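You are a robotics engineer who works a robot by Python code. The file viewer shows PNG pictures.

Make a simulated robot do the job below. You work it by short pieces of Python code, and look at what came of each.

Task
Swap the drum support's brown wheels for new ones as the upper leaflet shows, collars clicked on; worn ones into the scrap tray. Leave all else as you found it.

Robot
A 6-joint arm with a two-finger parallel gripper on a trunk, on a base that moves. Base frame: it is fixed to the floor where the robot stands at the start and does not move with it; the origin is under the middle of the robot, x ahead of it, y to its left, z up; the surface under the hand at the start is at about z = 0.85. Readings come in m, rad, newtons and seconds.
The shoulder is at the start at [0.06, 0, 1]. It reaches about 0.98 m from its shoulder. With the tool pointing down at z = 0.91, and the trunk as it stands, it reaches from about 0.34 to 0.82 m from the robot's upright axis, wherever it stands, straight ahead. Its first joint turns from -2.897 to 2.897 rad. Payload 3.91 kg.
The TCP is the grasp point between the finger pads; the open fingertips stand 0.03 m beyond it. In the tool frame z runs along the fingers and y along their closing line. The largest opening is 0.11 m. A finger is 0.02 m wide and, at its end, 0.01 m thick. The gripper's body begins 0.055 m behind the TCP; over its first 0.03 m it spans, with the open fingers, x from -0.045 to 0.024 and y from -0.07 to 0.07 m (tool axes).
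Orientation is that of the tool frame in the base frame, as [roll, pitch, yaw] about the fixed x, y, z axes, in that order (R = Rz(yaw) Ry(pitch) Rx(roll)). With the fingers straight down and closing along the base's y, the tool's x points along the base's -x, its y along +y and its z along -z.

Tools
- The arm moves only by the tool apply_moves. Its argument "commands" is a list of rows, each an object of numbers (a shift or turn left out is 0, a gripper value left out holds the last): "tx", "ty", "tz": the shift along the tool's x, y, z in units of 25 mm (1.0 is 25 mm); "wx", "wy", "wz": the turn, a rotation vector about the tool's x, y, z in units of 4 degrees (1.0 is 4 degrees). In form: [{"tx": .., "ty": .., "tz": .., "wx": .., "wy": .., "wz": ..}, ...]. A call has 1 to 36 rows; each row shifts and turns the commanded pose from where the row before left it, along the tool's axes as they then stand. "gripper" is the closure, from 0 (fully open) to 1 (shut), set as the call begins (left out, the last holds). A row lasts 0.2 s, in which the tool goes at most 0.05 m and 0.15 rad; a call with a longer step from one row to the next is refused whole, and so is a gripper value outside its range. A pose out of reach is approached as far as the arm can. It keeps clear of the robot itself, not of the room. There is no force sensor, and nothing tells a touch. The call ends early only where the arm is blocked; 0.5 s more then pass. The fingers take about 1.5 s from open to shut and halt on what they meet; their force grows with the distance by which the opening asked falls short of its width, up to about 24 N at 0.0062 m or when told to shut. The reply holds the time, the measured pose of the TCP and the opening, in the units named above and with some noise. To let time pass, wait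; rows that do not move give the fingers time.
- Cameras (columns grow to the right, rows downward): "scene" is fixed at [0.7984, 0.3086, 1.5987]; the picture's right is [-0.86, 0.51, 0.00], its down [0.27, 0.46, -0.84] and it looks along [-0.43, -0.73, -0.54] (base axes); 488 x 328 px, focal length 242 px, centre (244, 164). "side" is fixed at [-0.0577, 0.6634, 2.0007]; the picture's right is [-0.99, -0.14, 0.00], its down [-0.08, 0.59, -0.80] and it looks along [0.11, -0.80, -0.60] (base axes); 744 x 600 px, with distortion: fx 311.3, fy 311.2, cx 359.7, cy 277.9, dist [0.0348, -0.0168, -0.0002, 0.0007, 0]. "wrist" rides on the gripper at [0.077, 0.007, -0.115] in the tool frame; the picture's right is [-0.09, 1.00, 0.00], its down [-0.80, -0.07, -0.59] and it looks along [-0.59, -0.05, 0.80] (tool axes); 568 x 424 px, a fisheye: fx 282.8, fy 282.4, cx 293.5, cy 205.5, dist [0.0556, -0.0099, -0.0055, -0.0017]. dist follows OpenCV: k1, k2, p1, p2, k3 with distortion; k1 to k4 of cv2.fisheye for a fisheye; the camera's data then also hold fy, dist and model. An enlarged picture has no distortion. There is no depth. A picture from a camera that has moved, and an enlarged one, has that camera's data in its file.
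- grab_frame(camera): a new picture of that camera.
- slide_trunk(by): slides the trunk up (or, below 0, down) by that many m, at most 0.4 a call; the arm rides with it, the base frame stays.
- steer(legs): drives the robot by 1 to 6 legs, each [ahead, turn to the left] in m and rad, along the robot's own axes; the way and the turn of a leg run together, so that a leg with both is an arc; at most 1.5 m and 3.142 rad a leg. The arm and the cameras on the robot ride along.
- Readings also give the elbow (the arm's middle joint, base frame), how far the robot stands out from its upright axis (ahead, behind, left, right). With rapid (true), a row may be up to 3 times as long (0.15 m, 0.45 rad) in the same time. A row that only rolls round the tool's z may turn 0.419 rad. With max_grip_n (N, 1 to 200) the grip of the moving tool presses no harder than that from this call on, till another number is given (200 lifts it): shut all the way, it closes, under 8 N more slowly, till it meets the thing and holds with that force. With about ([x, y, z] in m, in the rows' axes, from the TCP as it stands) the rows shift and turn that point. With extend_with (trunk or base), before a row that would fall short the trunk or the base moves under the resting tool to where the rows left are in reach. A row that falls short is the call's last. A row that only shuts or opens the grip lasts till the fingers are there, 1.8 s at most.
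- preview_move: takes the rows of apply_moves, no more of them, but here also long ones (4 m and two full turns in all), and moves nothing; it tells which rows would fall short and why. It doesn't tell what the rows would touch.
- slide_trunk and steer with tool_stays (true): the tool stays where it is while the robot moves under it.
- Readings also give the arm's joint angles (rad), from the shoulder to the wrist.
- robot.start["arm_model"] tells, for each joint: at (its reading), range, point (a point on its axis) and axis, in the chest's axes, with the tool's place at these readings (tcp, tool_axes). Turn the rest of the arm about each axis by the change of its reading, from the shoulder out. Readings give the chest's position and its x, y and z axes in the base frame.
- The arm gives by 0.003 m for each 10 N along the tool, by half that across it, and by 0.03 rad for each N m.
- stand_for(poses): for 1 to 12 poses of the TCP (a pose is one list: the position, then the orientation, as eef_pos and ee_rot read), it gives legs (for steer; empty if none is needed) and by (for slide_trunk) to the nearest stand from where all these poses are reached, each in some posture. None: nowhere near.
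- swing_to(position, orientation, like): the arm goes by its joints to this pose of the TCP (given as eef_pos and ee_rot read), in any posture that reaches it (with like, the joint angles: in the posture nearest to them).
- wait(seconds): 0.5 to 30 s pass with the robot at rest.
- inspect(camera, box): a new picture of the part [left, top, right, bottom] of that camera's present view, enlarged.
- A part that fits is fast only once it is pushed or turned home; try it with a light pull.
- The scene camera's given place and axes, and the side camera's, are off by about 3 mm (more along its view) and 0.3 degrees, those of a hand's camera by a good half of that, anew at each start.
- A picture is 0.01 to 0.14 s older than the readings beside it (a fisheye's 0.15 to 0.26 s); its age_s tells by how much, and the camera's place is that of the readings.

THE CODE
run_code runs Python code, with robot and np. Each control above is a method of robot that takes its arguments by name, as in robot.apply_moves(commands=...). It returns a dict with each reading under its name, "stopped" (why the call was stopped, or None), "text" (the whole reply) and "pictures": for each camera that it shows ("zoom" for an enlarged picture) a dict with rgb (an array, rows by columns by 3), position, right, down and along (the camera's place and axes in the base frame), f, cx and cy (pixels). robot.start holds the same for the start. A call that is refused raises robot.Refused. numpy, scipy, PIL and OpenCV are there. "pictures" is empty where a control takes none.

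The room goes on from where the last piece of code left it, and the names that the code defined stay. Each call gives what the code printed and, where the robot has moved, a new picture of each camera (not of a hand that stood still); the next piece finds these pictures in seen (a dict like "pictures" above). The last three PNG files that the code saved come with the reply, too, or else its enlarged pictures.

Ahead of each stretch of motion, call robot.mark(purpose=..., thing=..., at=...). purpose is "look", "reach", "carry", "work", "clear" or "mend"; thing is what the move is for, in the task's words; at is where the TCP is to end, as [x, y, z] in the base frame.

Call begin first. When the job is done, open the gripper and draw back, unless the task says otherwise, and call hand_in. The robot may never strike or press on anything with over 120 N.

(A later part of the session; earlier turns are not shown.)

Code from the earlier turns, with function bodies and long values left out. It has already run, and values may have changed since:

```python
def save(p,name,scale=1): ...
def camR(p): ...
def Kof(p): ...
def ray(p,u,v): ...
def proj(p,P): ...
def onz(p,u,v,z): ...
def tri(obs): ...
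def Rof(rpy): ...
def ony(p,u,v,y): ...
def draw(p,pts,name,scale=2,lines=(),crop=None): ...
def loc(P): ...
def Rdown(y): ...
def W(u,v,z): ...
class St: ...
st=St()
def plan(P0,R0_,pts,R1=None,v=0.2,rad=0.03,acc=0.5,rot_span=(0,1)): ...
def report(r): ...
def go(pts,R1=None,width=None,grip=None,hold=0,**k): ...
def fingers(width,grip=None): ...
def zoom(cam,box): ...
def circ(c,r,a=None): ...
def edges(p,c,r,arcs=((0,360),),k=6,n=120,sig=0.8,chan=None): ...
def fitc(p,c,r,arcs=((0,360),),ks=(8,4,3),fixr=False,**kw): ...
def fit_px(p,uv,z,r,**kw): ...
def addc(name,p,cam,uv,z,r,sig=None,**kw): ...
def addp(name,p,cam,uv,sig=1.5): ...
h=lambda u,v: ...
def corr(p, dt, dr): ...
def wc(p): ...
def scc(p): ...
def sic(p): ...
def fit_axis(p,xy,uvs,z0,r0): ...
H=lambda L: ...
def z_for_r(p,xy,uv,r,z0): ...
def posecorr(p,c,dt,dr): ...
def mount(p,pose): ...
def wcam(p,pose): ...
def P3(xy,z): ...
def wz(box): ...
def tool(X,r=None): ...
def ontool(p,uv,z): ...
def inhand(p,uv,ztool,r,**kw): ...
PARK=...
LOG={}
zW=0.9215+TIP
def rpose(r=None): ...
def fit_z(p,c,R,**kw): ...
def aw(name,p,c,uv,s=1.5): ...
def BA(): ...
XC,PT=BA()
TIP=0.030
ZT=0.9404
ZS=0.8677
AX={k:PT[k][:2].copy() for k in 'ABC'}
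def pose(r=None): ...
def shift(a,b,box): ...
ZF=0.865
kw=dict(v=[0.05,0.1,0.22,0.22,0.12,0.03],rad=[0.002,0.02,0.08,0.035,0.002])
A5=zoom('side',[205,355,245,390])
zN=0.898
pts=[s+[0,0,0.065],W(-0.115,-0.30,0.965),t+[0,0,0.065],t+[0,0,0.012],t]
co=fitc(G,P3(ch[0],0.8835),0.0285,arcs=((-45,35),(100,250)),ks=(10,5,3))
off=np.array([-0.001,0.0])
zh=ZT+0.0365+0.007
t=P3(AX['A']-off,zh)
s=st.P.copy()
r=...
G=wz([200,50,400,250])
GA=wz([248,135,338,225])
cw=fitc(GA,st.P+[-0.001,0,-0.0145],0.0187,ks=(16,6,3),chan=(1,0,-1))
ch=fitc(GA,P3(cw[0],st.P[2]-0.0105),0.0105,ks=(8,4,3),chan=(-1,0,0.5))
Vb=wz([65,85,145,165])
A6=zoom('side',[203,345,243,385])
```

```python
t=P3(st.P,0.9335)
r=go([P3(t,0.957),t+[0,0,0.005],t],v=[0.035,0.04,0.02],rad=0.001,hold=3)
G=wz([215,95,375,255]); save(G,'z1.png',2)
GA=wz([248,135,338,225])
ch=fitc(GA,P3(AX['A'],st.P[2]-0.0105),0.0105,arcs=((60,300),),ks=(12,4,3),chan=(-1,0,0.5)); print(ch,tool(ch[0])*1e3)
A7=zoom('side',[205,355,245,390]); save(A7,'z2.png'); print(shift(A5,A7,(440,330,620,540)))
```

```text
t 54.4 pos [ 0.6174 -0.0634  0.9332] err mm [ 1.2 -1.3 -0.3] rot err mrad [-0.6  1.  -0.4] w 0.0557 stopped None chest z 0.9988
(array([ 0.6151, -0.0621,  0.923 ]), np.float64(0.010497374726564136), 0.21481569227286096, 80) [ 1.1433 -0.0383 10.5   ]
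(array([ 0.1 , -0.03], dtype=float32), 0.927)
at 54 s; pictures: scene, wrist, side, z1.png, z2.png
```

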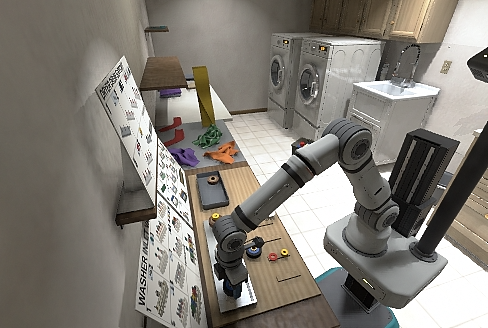

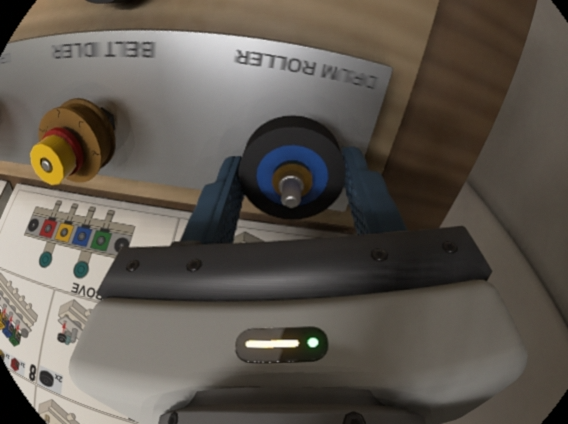

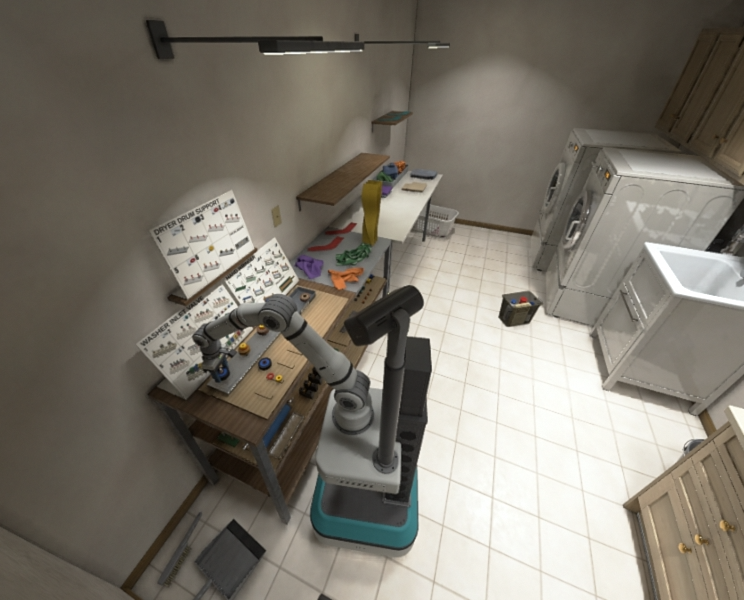

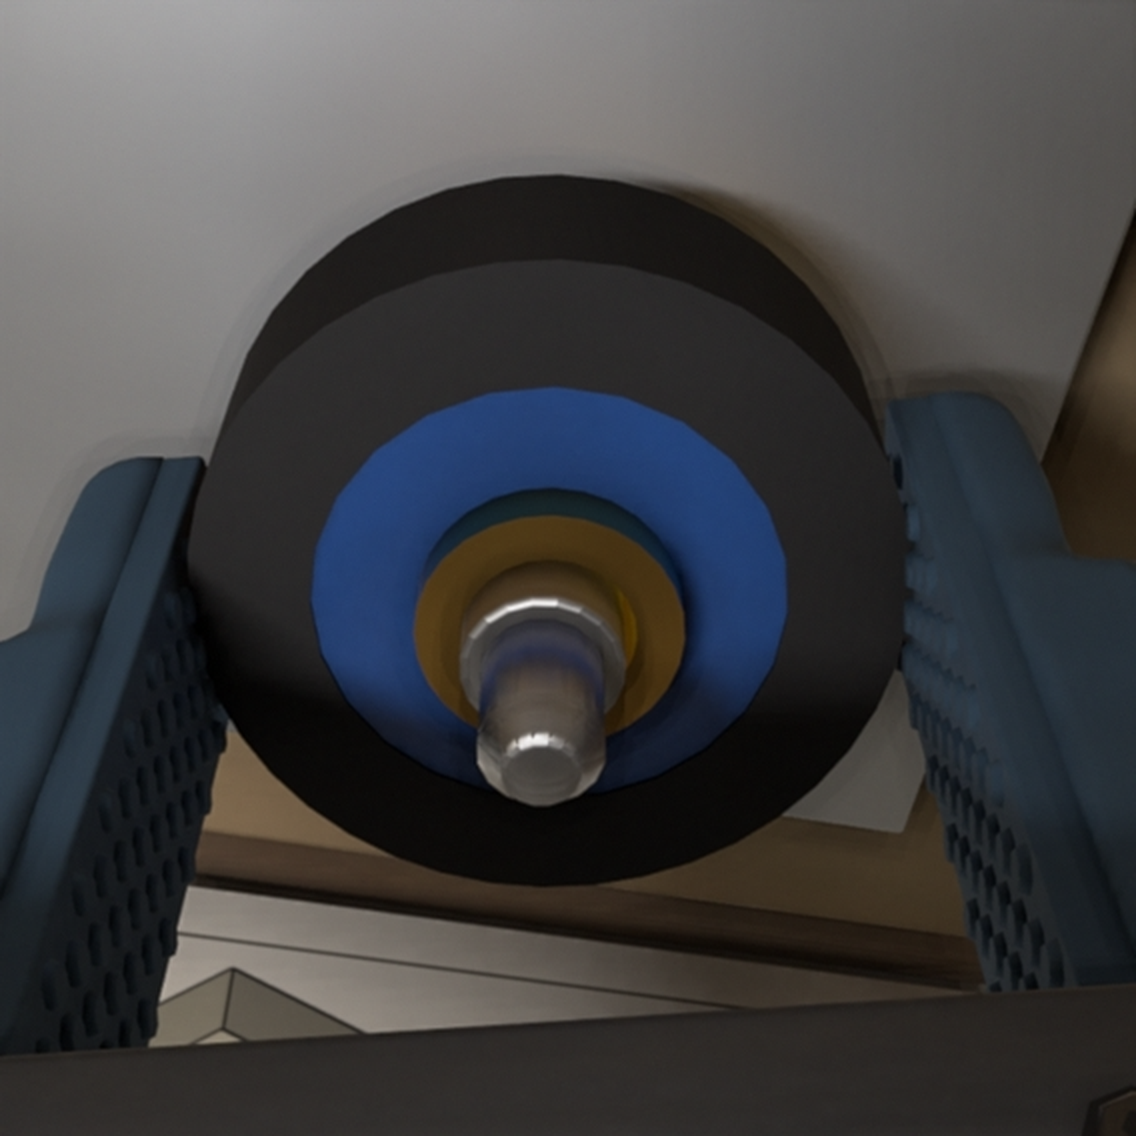

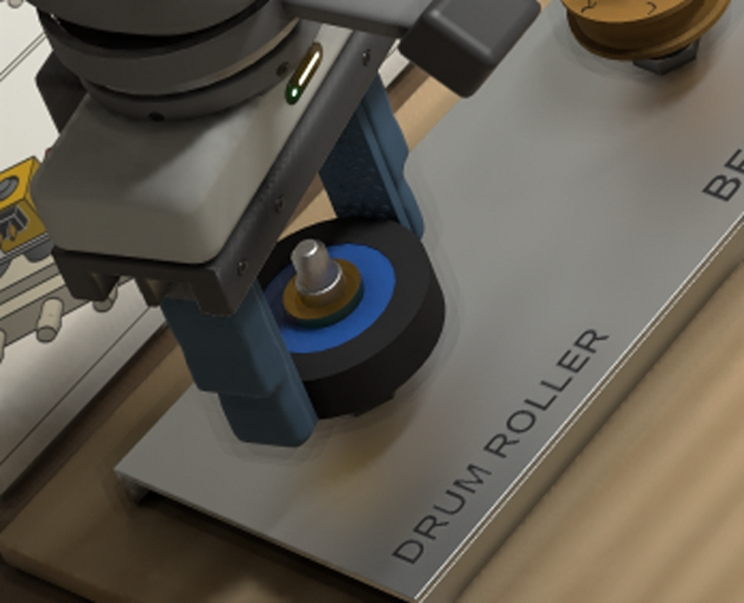

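```python
AX['A']=np.array([0.6151,-0.0624]); AX['B']=np.array([0.5800,-0.1929]); AX['C']=AX['B']*2-AX['A']
robot.mark(purpose='clear',thing='new left wheel',at=(st.P+[0,0,0.05]).tolist())
r=fingers(0.066)
zC=ZT-0.0113+TIP
t=P3(AX['B'],zC); s=st.P.copy()
robot.mark(purpose='reach',thing='middle collar',at=t.tolist())
r=go([P3(s,0.992),P3(t,0.992),t+[0,0,0.008],t],v=[0.12,0.18,0.1,0.04],rad=[0.02,0.02,0.002],hold=3)
def collar_meas(guess):
    p=wz([252,138,332,218])
    c=fitc(p,guess,0.01275,ks=(20,10,6,6)); cb=fitc(p,c[0],0.005,ks=(5,3))
    E=edges(p,c[0],c[1],k=6,n=360); X=np.array([onz(p,u,v,c[0][2])[:2] for u,v in E])-c[0][:2]
    rr=np.linalg.norm(X,axis=1); an=np.arctan2(X[:,1],X[:,0]); ph=np.degrees(np.angle(np.sum((rr-rr.mean())*np.exp(12j*an))))/12
    print('collar',c[0],'r',round(c[1]*1e3,3),'bore',cb[0],round(cb[1]*1e3,3),'tool',np.round(tool(cb[0])*1e3,2),'corner angle',round(ph,1))
    return p,c,cb
p,c,cb=collar_meas(P3(AX['B'],ZT)); save(p,'z1.png',2)
SB0=zoom('side',[205,320,275,390]); save(SB0,'z2.png')
```

```text
t 55.2 pos [ 0.6177 -0.0616  0.9313] err mm [ 1.5  0.5 -2.2] rot err mrad [-0.6  1.  -0.4] w 0.0658 stopped None chest z 0.9987
t 57.7 pos [ 0.5826 -0.1921  0.9582] err mm [ 2.6  0.8 -0.9] rot err mrad [-0.6  1.  -0.4] w 0.0658 stopped None chest z 0.9987
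collar [ 0.5789 -0.193   0.9404] r 12.754 bore [ 0.5791 -0.193   0.9404] 4.977 tool [ 0.92 -0.07 18.7 ] corner angle 14.7
at 58 s; pictures: scene, wrist, side, z1.png, z2.png
```

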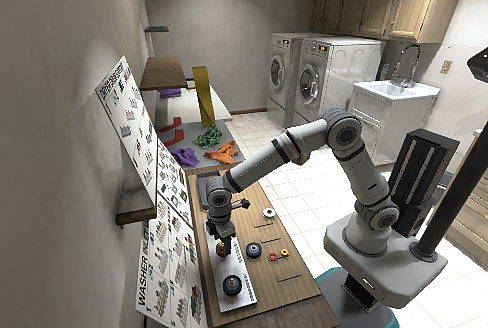

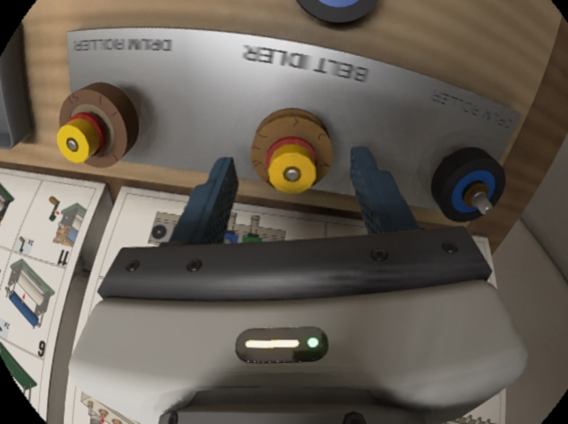

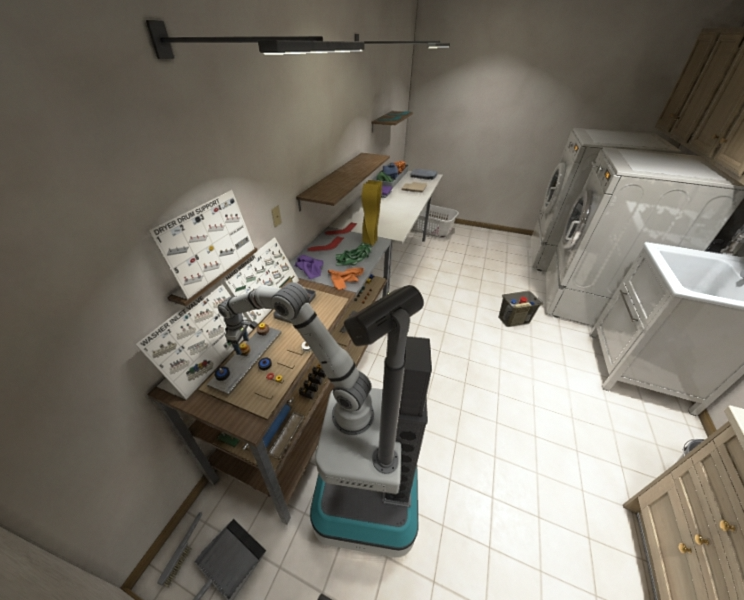

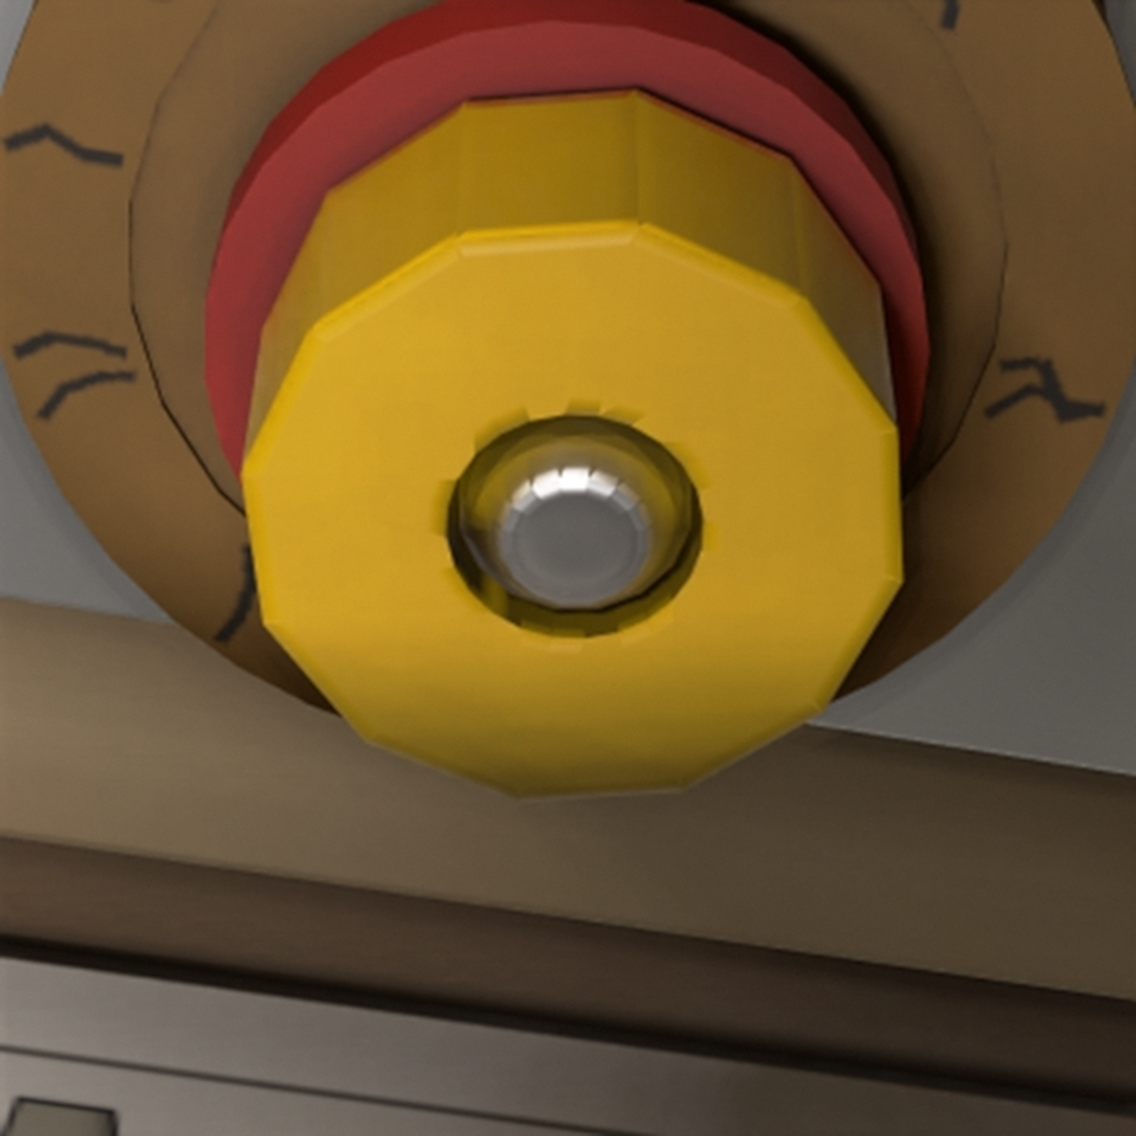

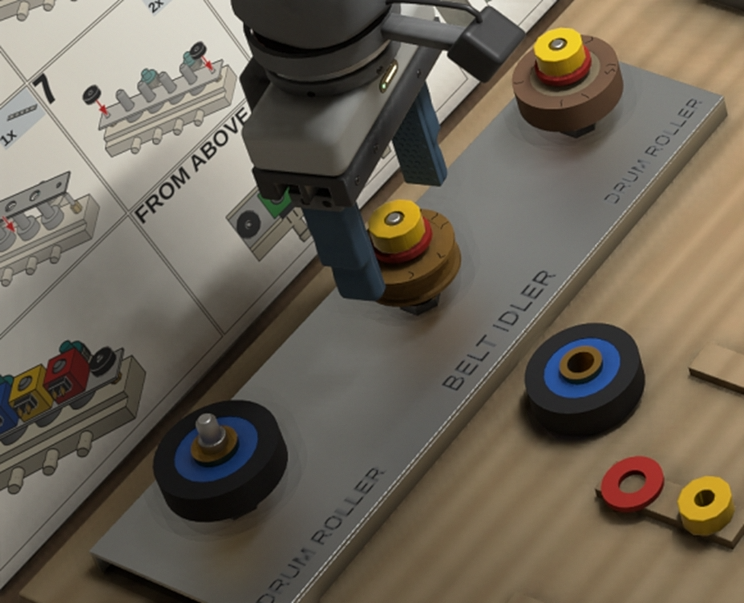

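```python
REF_CLICK=p; AX['B']=cb[0][:2].copy()
r=fingers(0.0)
SB1=zoom('side',[205,320,275,390]); print('after grip',shift(SB0,SB1,(250,460,400,600)),shift(SB0,SB1,(600,80,735,220)))
robot.mark(purpose='work',thing='middle collar',at=(st.P+[0,0,0.026]).tolist())
r=go([st.P+[0,0,0.026]],v=0.025,hold=1)
SB2=zoom('side',[205,320,275,390]); save(SB2,'z2.png'); print('after pull',shift(SB0,SB2,(250,460,400,600)),shift(SB0,SB2,(600,80,735,220)))
p,c,cb=collar_meas(st.P+[-0.001,0,-0.019]); save(p,'z1.png',2)
```

```text
t 58.9 pos [ 0.5824 -0.1922  0.9583] err mm [ 2.4  0.7 -0.8] rot err mrad [-0.6  1.  -0.4] w 0.0244 stopped None chest z 0.9987
after grip (array([0.02, 0.01], dtype=float32), 1.0) (array([ 0., -0.], dtype=float32), 1.0)
t 60.4 pos [ 0.5817 -0.194   0.984 ] err mm [ 1.7 -1.1 -1.1] rot err mrad [-0.6  1.  -0.4] w 0.0244 stopped None chest z 0.9988
after pull (array([ 0.05, -0.02], dtype=float32), 0.997) (array([-0.01,  0.01], dtype=float32), 1.0)
collar [ 0.579  -0.193   0.9661] r 12.735 bore [ 0.5792 -0.1929  0.9661] 4.982 tool [ 0.77 -0.01 19.  ] corner angle 14.7
at 60 s; pictures: scene, wrist, side, z2.png, z1.png
```

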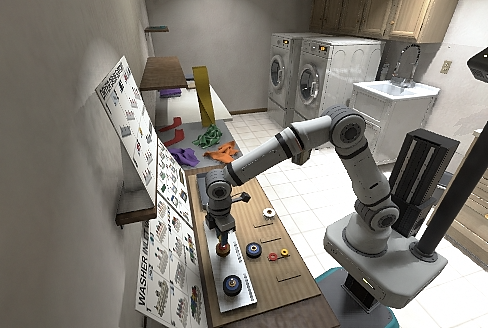

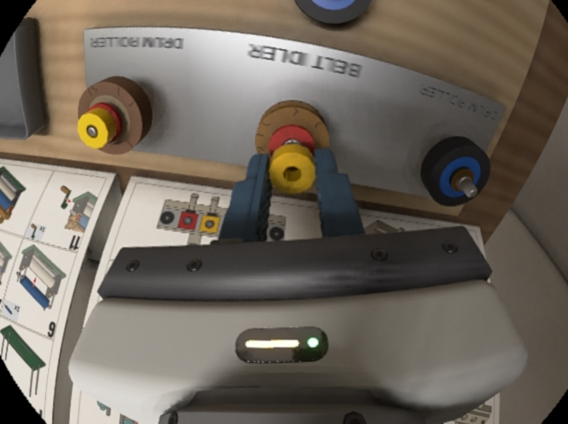

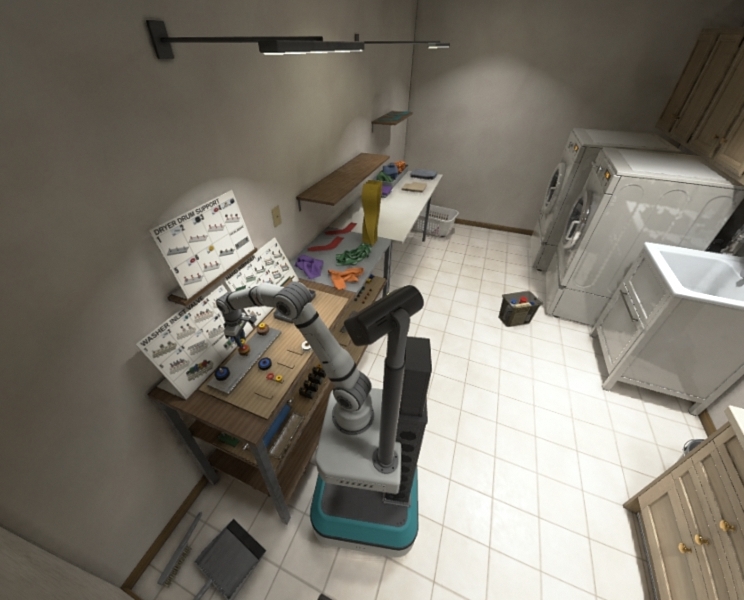

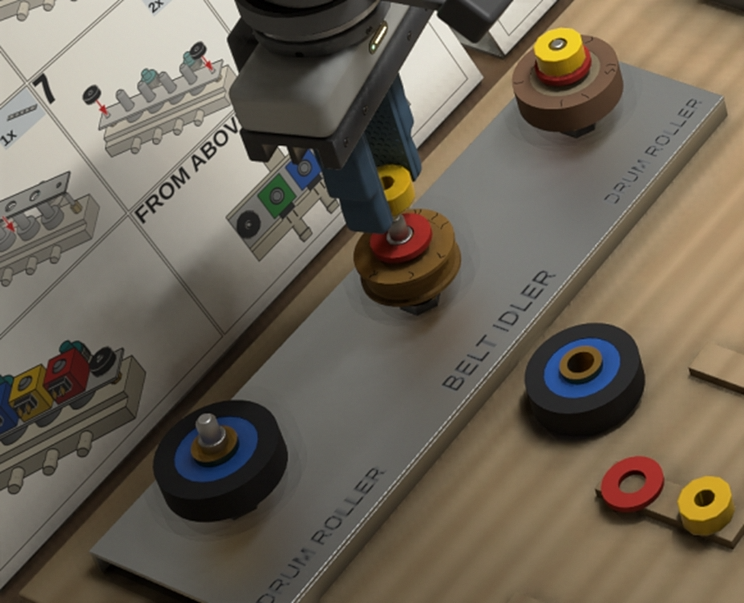

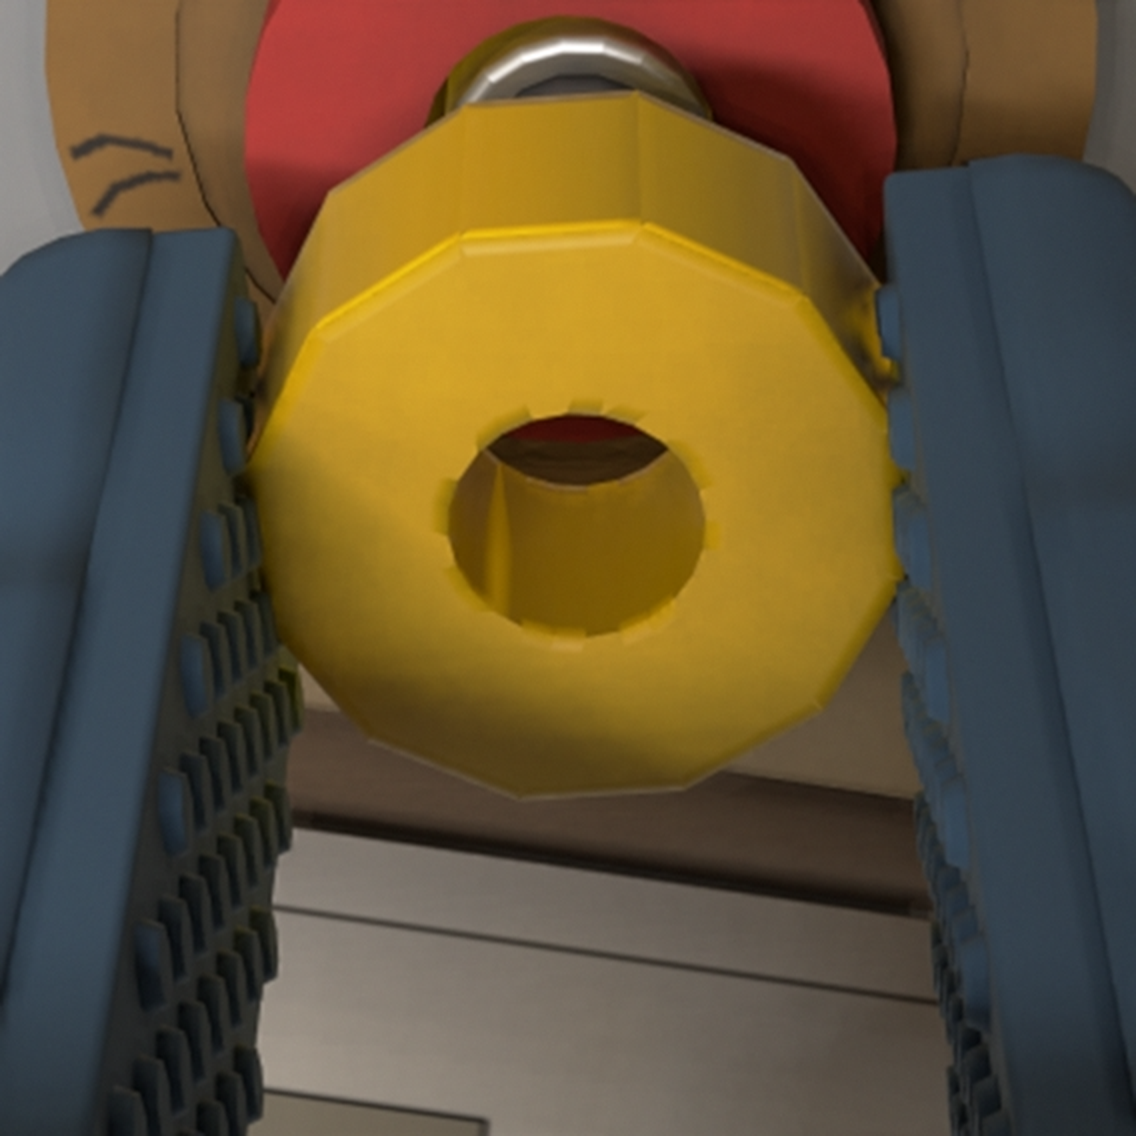

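```python
def park_collar(k,name,xoff,ztop):
    t=P3(PARK[k,'c']+[xoff,0],ZS+ztop+0.012); s=st.P.copy()
    robot.mark(purpose='carry',thing=name,at=t.tolist())
    go([P3(s[:2]*0.7+0.3*t[:2],0.988),t+[0,0,0.05],t+[0,0,0.008],t],v=[0.2,0.2,0.12,0.03],rad=[0.04,0.04,0.002],hold=1)
    LOG[k,'c']=P3(PARK[k,'c'],ZS+0.012)
    robot.mark(purpose='clear',thing=name,at=(st.P+[0,0,0.05]).tolist())
    fingers(0.044)
def washer_meas(guess,arcs=((-95,95),)):
    p=wz([248,130,338,220])
    c=fitc(p,guess,0.0149,arcs=arcs,ks=(20,10,4),chan=(-1,1,0),sig=1.2); c=fitc(p,c[0],c[1],ks=(4,3),chan=(-1,0,0),sig=1.2)
    print('washer',c[0],'r',round(c[1]*1e3,3),round(c[2],2),c[3],'tool',np.round(tool(c[0])*1e3,2)); draw(p,[],'z1.png',2,[circ(*c[:2])]); return p,c
def reach_washer(k,name):
    t=P3(AX[k],zW); s=st.P.copy()
    robot.mark(purpose='reach',thing=name,at=t.tolist())
    go([s+[0,0,0.06],P3(t[:2]*0.7+0.3*s[:2],0.992),P3(t,0.992),t+[0,0,0.012],t],v=[0.12,0.2,0.2,0.1,0.04],rad=[0.035,0.03,0.018,0.002],hold=3)
    return washer_meas(P3(AX[k],0.927))
zW=0.9513
park_collar('B','middle collar',0.0009,0.0188)
p,c=reach_washer('B','middle washer')
save(zoom('side',[225,325,295,390]),'z2.png')
```

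```text
t 62.8 pos [ 0.373  -0.1695  0.8986] err mm [ 2.7 -0.   0.1] rot err mrad [-2.6  1.  -0.4] w 0.0244 stopped None chest z 0.9988
t 63.6 pos [ 0.3723 -0.1694  0.8977] err mm [ 2.   0.1 -0.8] rot err mrad [-2.6  1.  -0.4] w 0.0446 stopped None chest z 0.9987
t 66.7 pos [ 0.5803 -0.1938  0.9497] err mm [ 1.2 -0.8 -1.6] rot err mrad [-2.6  1.  -0.4] w 0.0446 stopped None chest z 0.9987
washer [ 0.5791 -0.1932  0.927 ] r 14.925 0.25 120 tool [-0.05 -0.21 24.3 ]
at 67 s; pictures: scene, wrist, side, z1.png, z2.png
```

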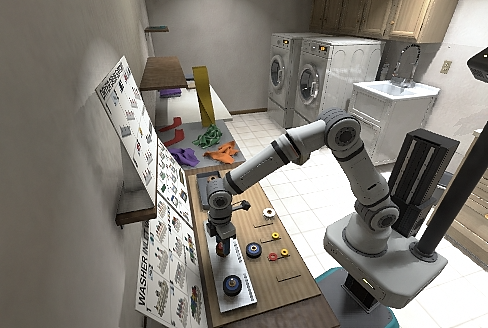

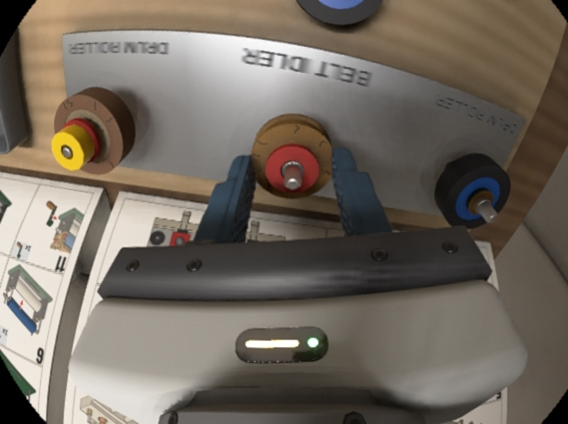

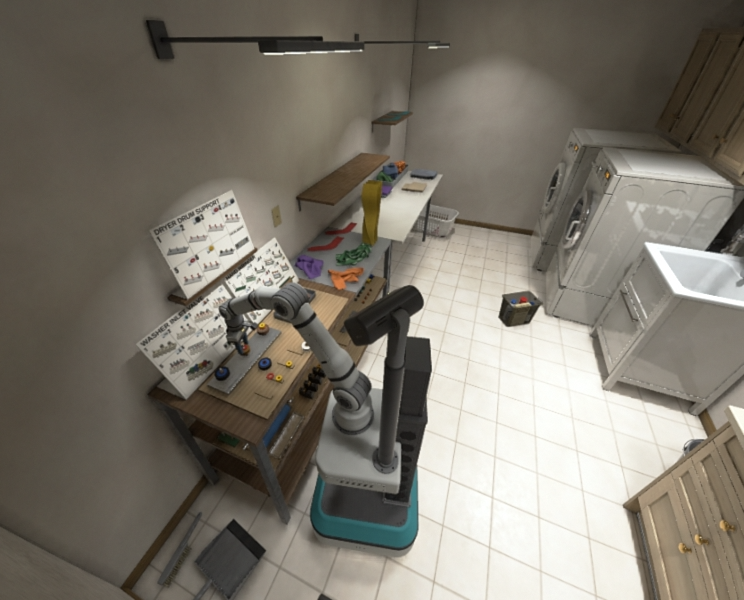

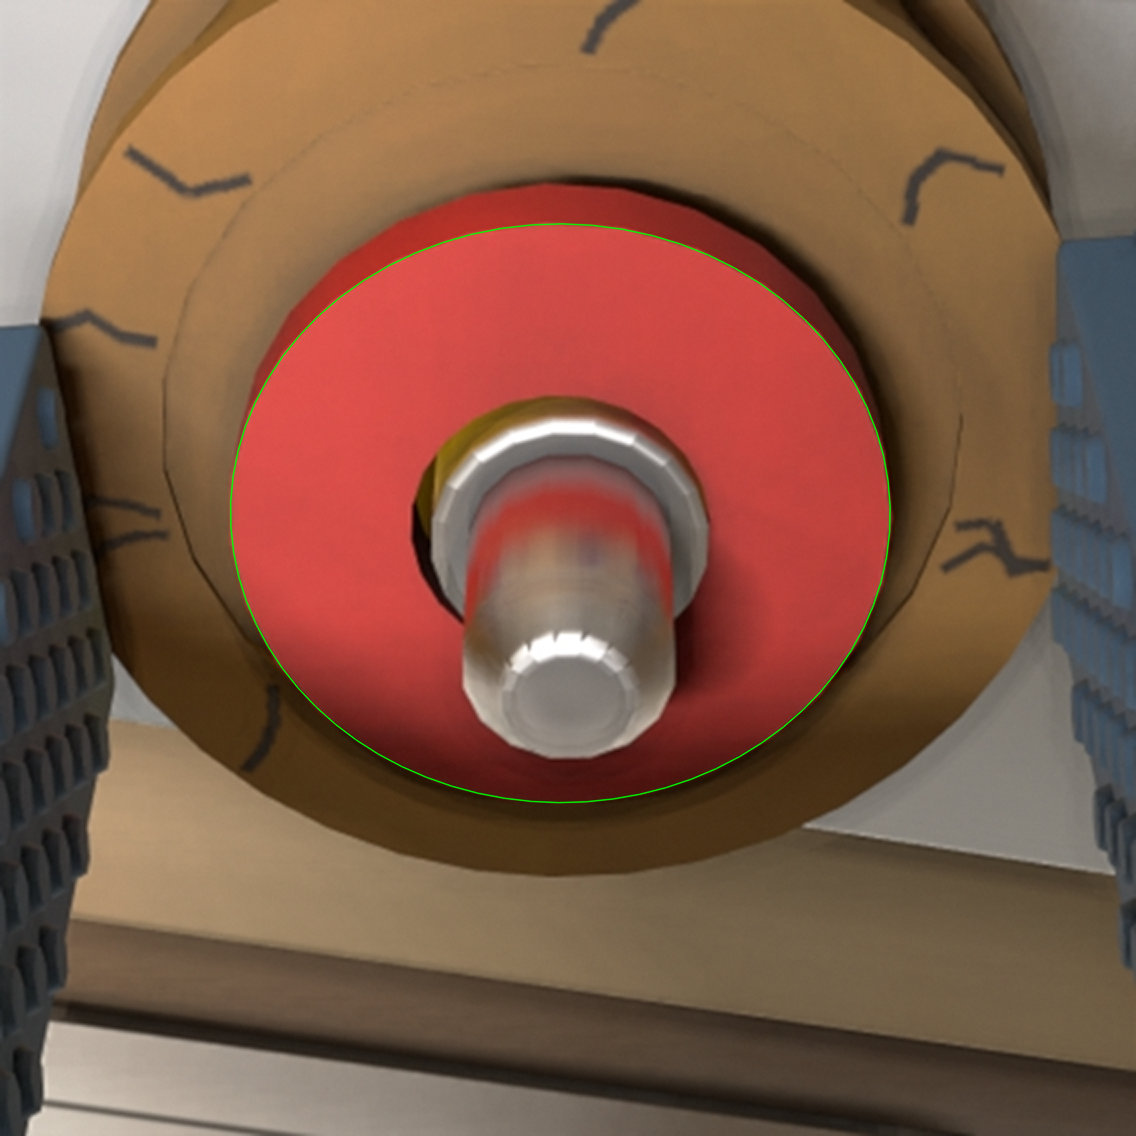

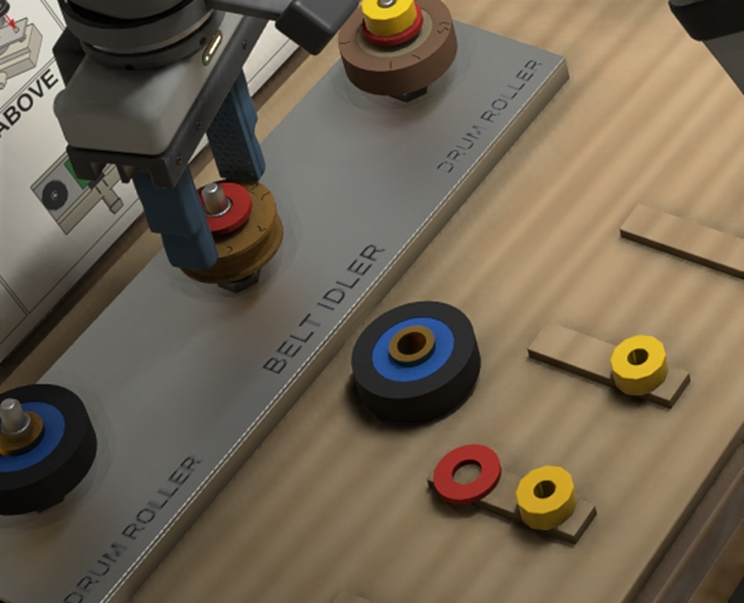

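```python
def park_washer(k,name,xoff,ztop):
    r=fingers(0.0); assert 0.026<r['gripper_width']<0.031
    t=P3(PARK[k,'w']+[xoff,0],ZS+ztop+0.004); s=st.P.copy()
    robot.mark(purpose='carry',thing=name,at=t.tolist())
    r=go([s+[0,0,0.008],s+[0,0,0.045],P3(s[:2]*0.6+0.4*t[:2],0.99),t+[0,0,0.06],t+[0,0,0.008],t],v=[0.03,0.08,0.2,0.2,0.12,0.03],rad=[0.002,0.018,0.03,0.035,0.002],hold=1)
    assert r['gripper_width']>0.026
    LOG[k,'w']=P3(PARK[k,'w'],ZS+0.004)
    robot.mark(purpose='clear',thing=name,at=(st.P+[0,0,0.05]).tolist())
    fingers(0.044)
def reach_wheel(k,name,z,width):
    t=P3(AX[k],z); s=st.P.copy()
    robot.mark(purpose='reach',thing=name,at=t.tolist())
    go([s+[0,0,0.065],P3(t[:2]*0.7+0.3*s[:2],0.992),P3(t,0.992),t+[0,0,0.012],t],width=width,v=[0.12,0.2,0.2,0.1,0.04],rad=[0.035,0.03,0.018,0.002],hold=3)
AX['B']=np.array([0.5792,-0.1929])
park_washer('B','middle washer',0.0,0.0243)
reach_wheel('B','worn idler wheel',0.930,0.066)
G=wz([215,95,375,255]); 
cw=fitc(G,P3(AX['B'],0.919),0.025,arcs=((-70,60),(130,230)),ks=(10,5,3)); print(cw,tool(cw[0])*1e3)
draw(G,[],'z1.png',2,[circ(*cw[:2])]); GB_axle=wz([252,150,332,230]); PB_axle=st.P.copy()
save(zoom('side',[225,325,295,390]),'z2.png')
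```

```text
t 67.7 pos [ 0.5801 -0.1934  0.9501] err mm [ 1.  -0.4 -1.2] rot err mrad [-2.6  1.  -0.4] w 0.0283 stopped None chest z 0.9987
t 70.6 pos [ 0.4094 -0.1806  0.8955] err mm [ 1.3 -1.  -0.5] rot err mrad [-2.6  1.  -0.4] w 0.0283 stopped None chest z 0.9987
t 71.4 pos [ 0.4095 -0.1807  0.8951] err mm [ 1.4 -1.1 -0.9] rot err mrad [-2.6  1.  -0.4] w 0.0443 stopped None chest z 0.9987
t 74.5 pos [ 0.5803 -0.1948  0.929 ] err mm [ 1.1 -1.9 -1. ] rot err mrad [-2.6  1.  -0.4] w 0.0663 stopped None chest z 0.9987
(array([ 0.5794, -0.1925,  0.919 ]), np.float64(0.02507963739607009), 0.1382461232967152, 76) [-0.2338  0.3699 11.    ]
at 75 s; pictures: scene, wrist, side, z1.png, z2.png
```

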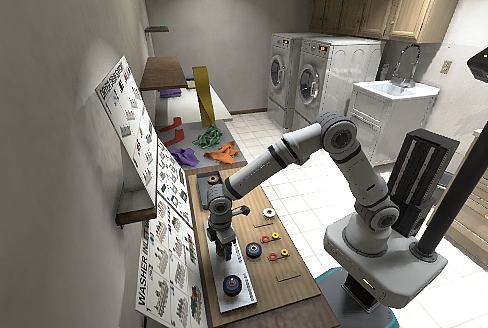

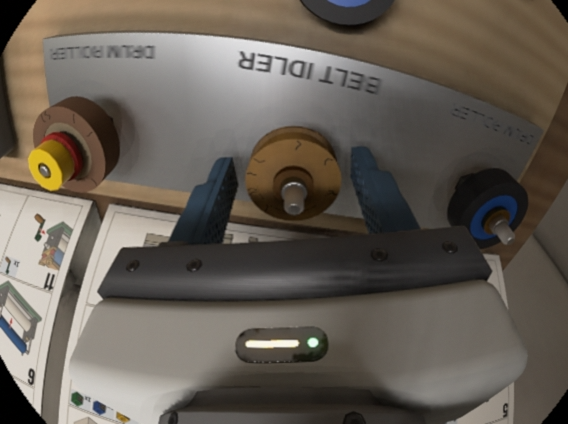

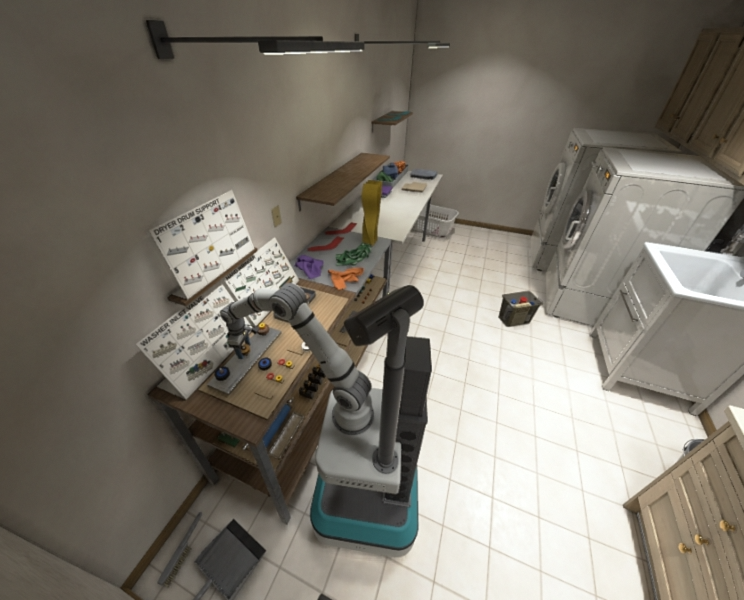

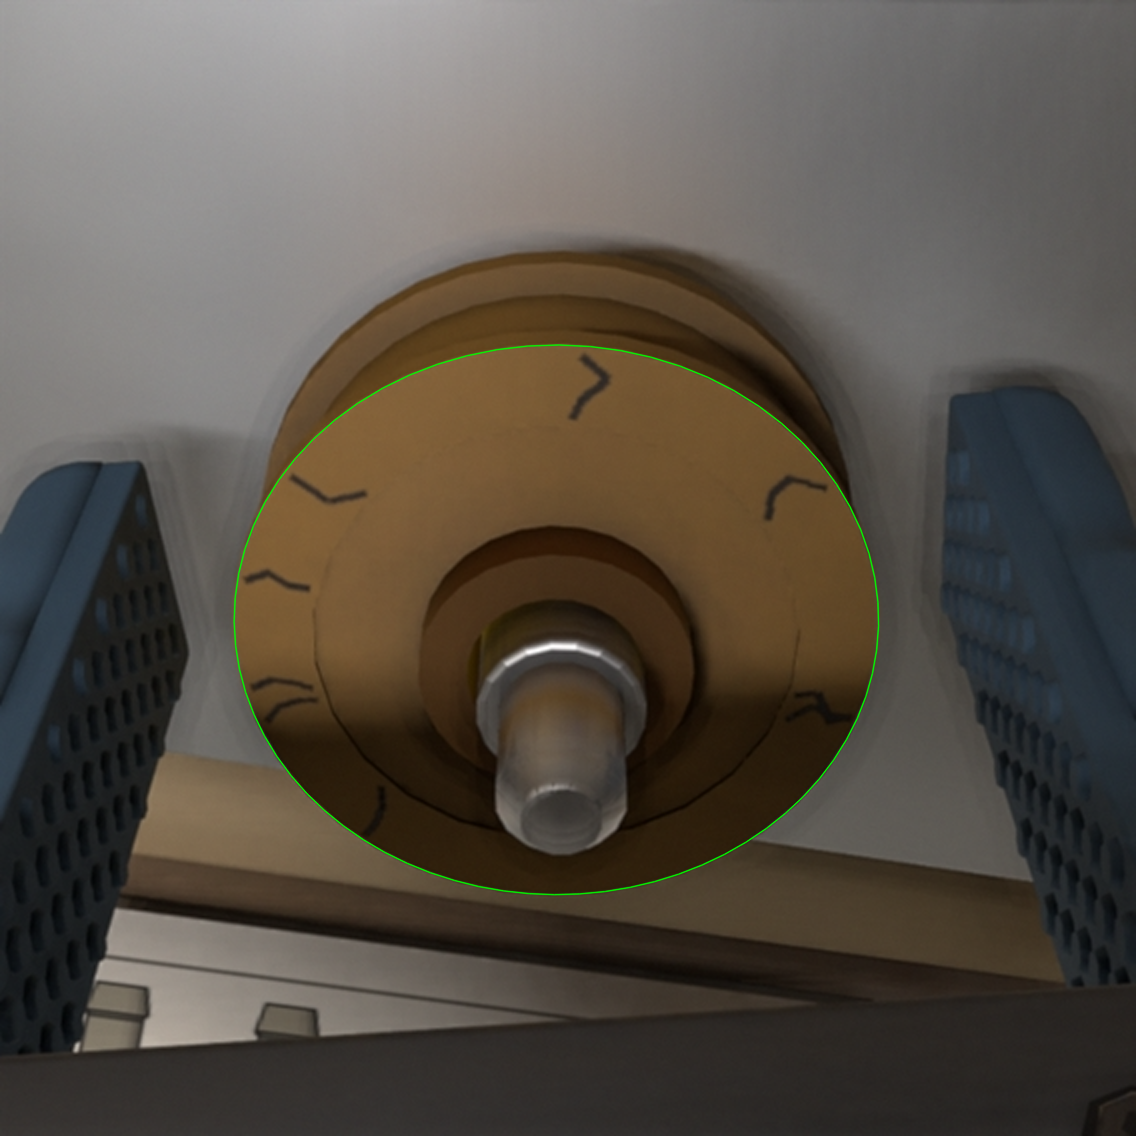

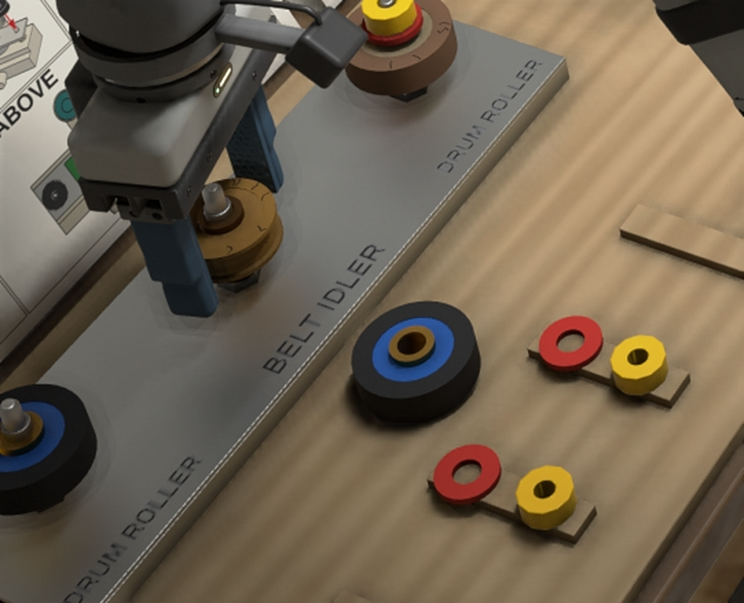

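```python
r=fingers(0.0); assert 0.046<r['gripper_width']<0.052
t=W(-0.003,-0.386,ZF+0.033+0.0003)
robot.mark(purpose='carry',thing='worn idler wheel',at=t.tolist())
s=st.P.copy()
pts=[s+[0,0,0.03],s+[0,0,0.075],W(-0.003,-0.2,1.002),t+[0,0,0.075],t+[0,0,0.008],t]
r=go(pts,hold=2,v=[0.05,0.1,0.22,0.22,0.12,0.03],rad=[0.002,0.02,0.08,0.035,0.002])
G=wz([170,60,420,250]); save(G,'z1.png',2); save(zoom('scene',[190,165,245,215]),'z2.png',2); SB3=zoom('side',[205,320,275,390]); save(SB3,'z3.png')
print(shift(SB0,SB3,(250,460,400,600)),shift(SB0,SB3,(440,260,560,400)), loc(PT['NI']))
```

```text
t 75.8 pos [ 0.5806 -0.1945  0.9295] err mm [ 1.4 -1.6 -0.5] rot err mrad [-2.6  3.  -0.4] w 0.0488 stopped None chest z 0.9988
t 80.1 pos [ 0.4799 -0.5672  0.8989] err mm [ 2.2 -1.5  0.6] rot err mrad [-2.6  1.  -0.4] w 0.0001 stopped None chest z 0.9988
(array([ 0.11, -0.16], dtype=float32), 0.982) (array([-0.03, -0.03], dtype=float32), 0.988) [-0.2281 -0.1493  0.8872]
at 80 s; pictures: scene, wrist, side, z1.png, z2.png, z3.png
```

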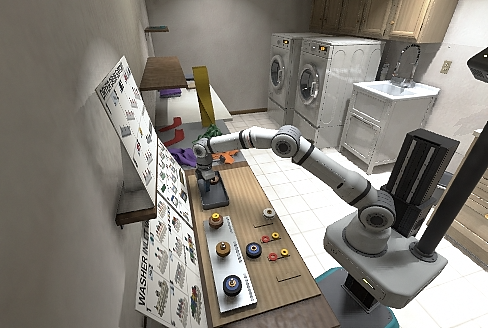

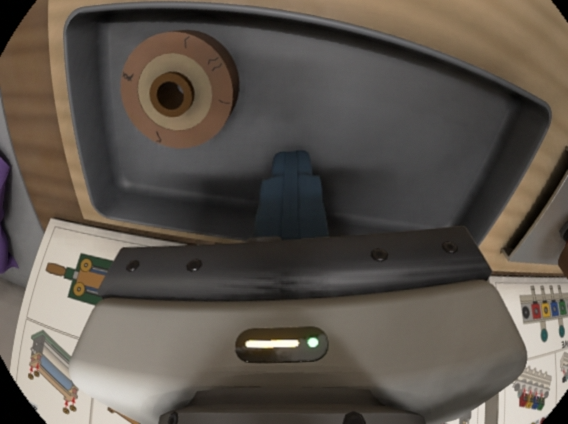

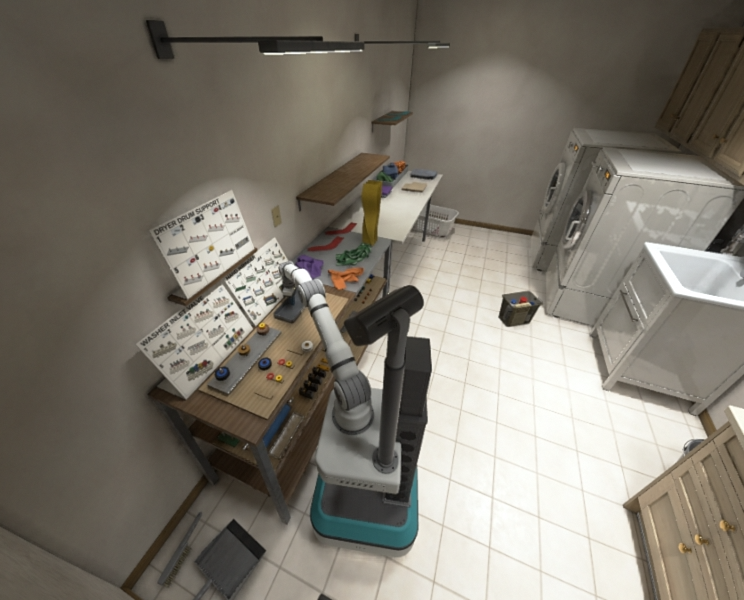

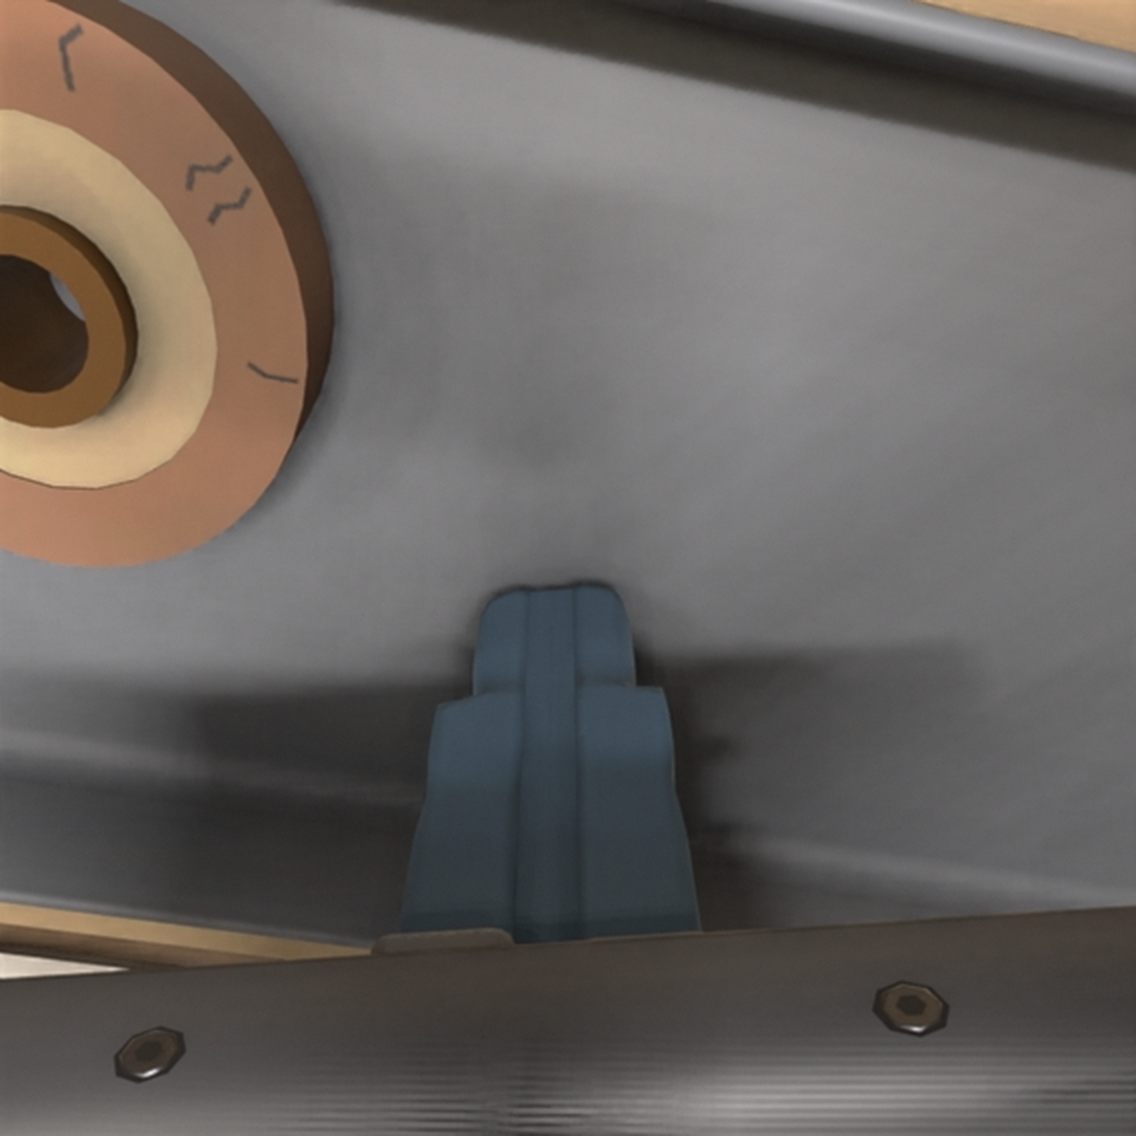

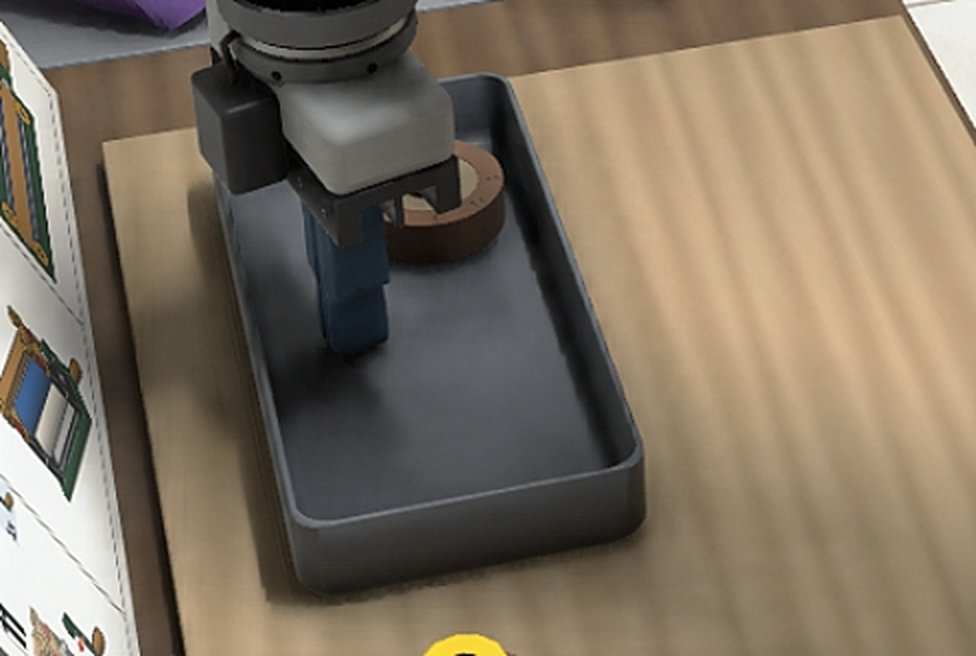

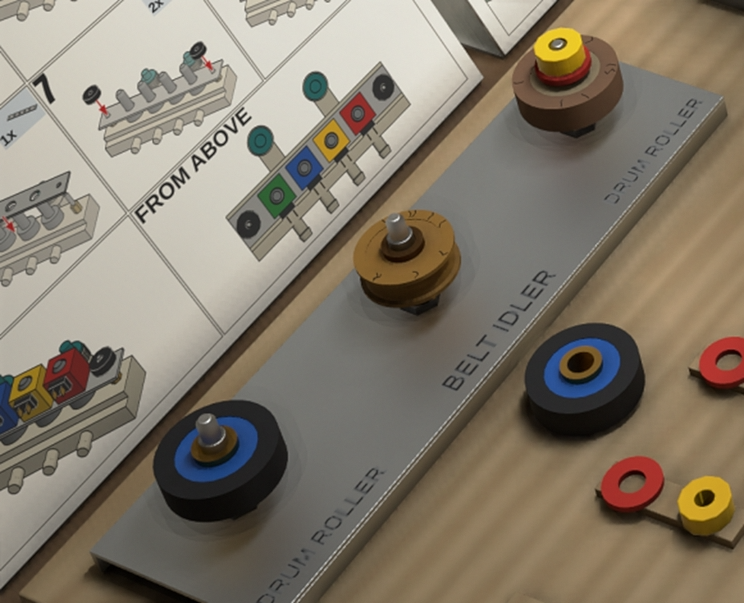

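```python
Bn=zoom('side',[228,330,268,365]); save(Bn,'z1.png',2)
Bn2=zoom('scene',[200,225,280,275]); save(Bn2,'z2.png',2)
save(GB_axle,'z3.png',2)
print(r['text'])
```

```text
time_s: 80.1
eef_pos: [0.4799, -0.5672, 0.8989]
ee_rot: [-3.139, -0.001, -3.133]
gripper_width: 0.0001
joint angles: [0.934, 0.944, 0.0, 1.0, -0.002, 1.194, -0.941]
elbow: [0.2675, -0.2775, 1.2027]
joints allow a turn about the tool's z of: [3.84, -1.92]
trunk travel left (down, up): [-0.425, 0.185]
robot x, y, heading: [0.0022, -0.0024, 0.005]
stands out: [0.534, 0.26, 0.263, 0.623]
chest position: [-0.0006, -0.0, 0.9988]
chest axes: [[1.0, 0.0001, -0.0001], [-0.0001, 1.0, 0.0], [0.0001, 0.0, 1.0]]
at 80 s; pictures: z1.png, z2.png, z3.png
```

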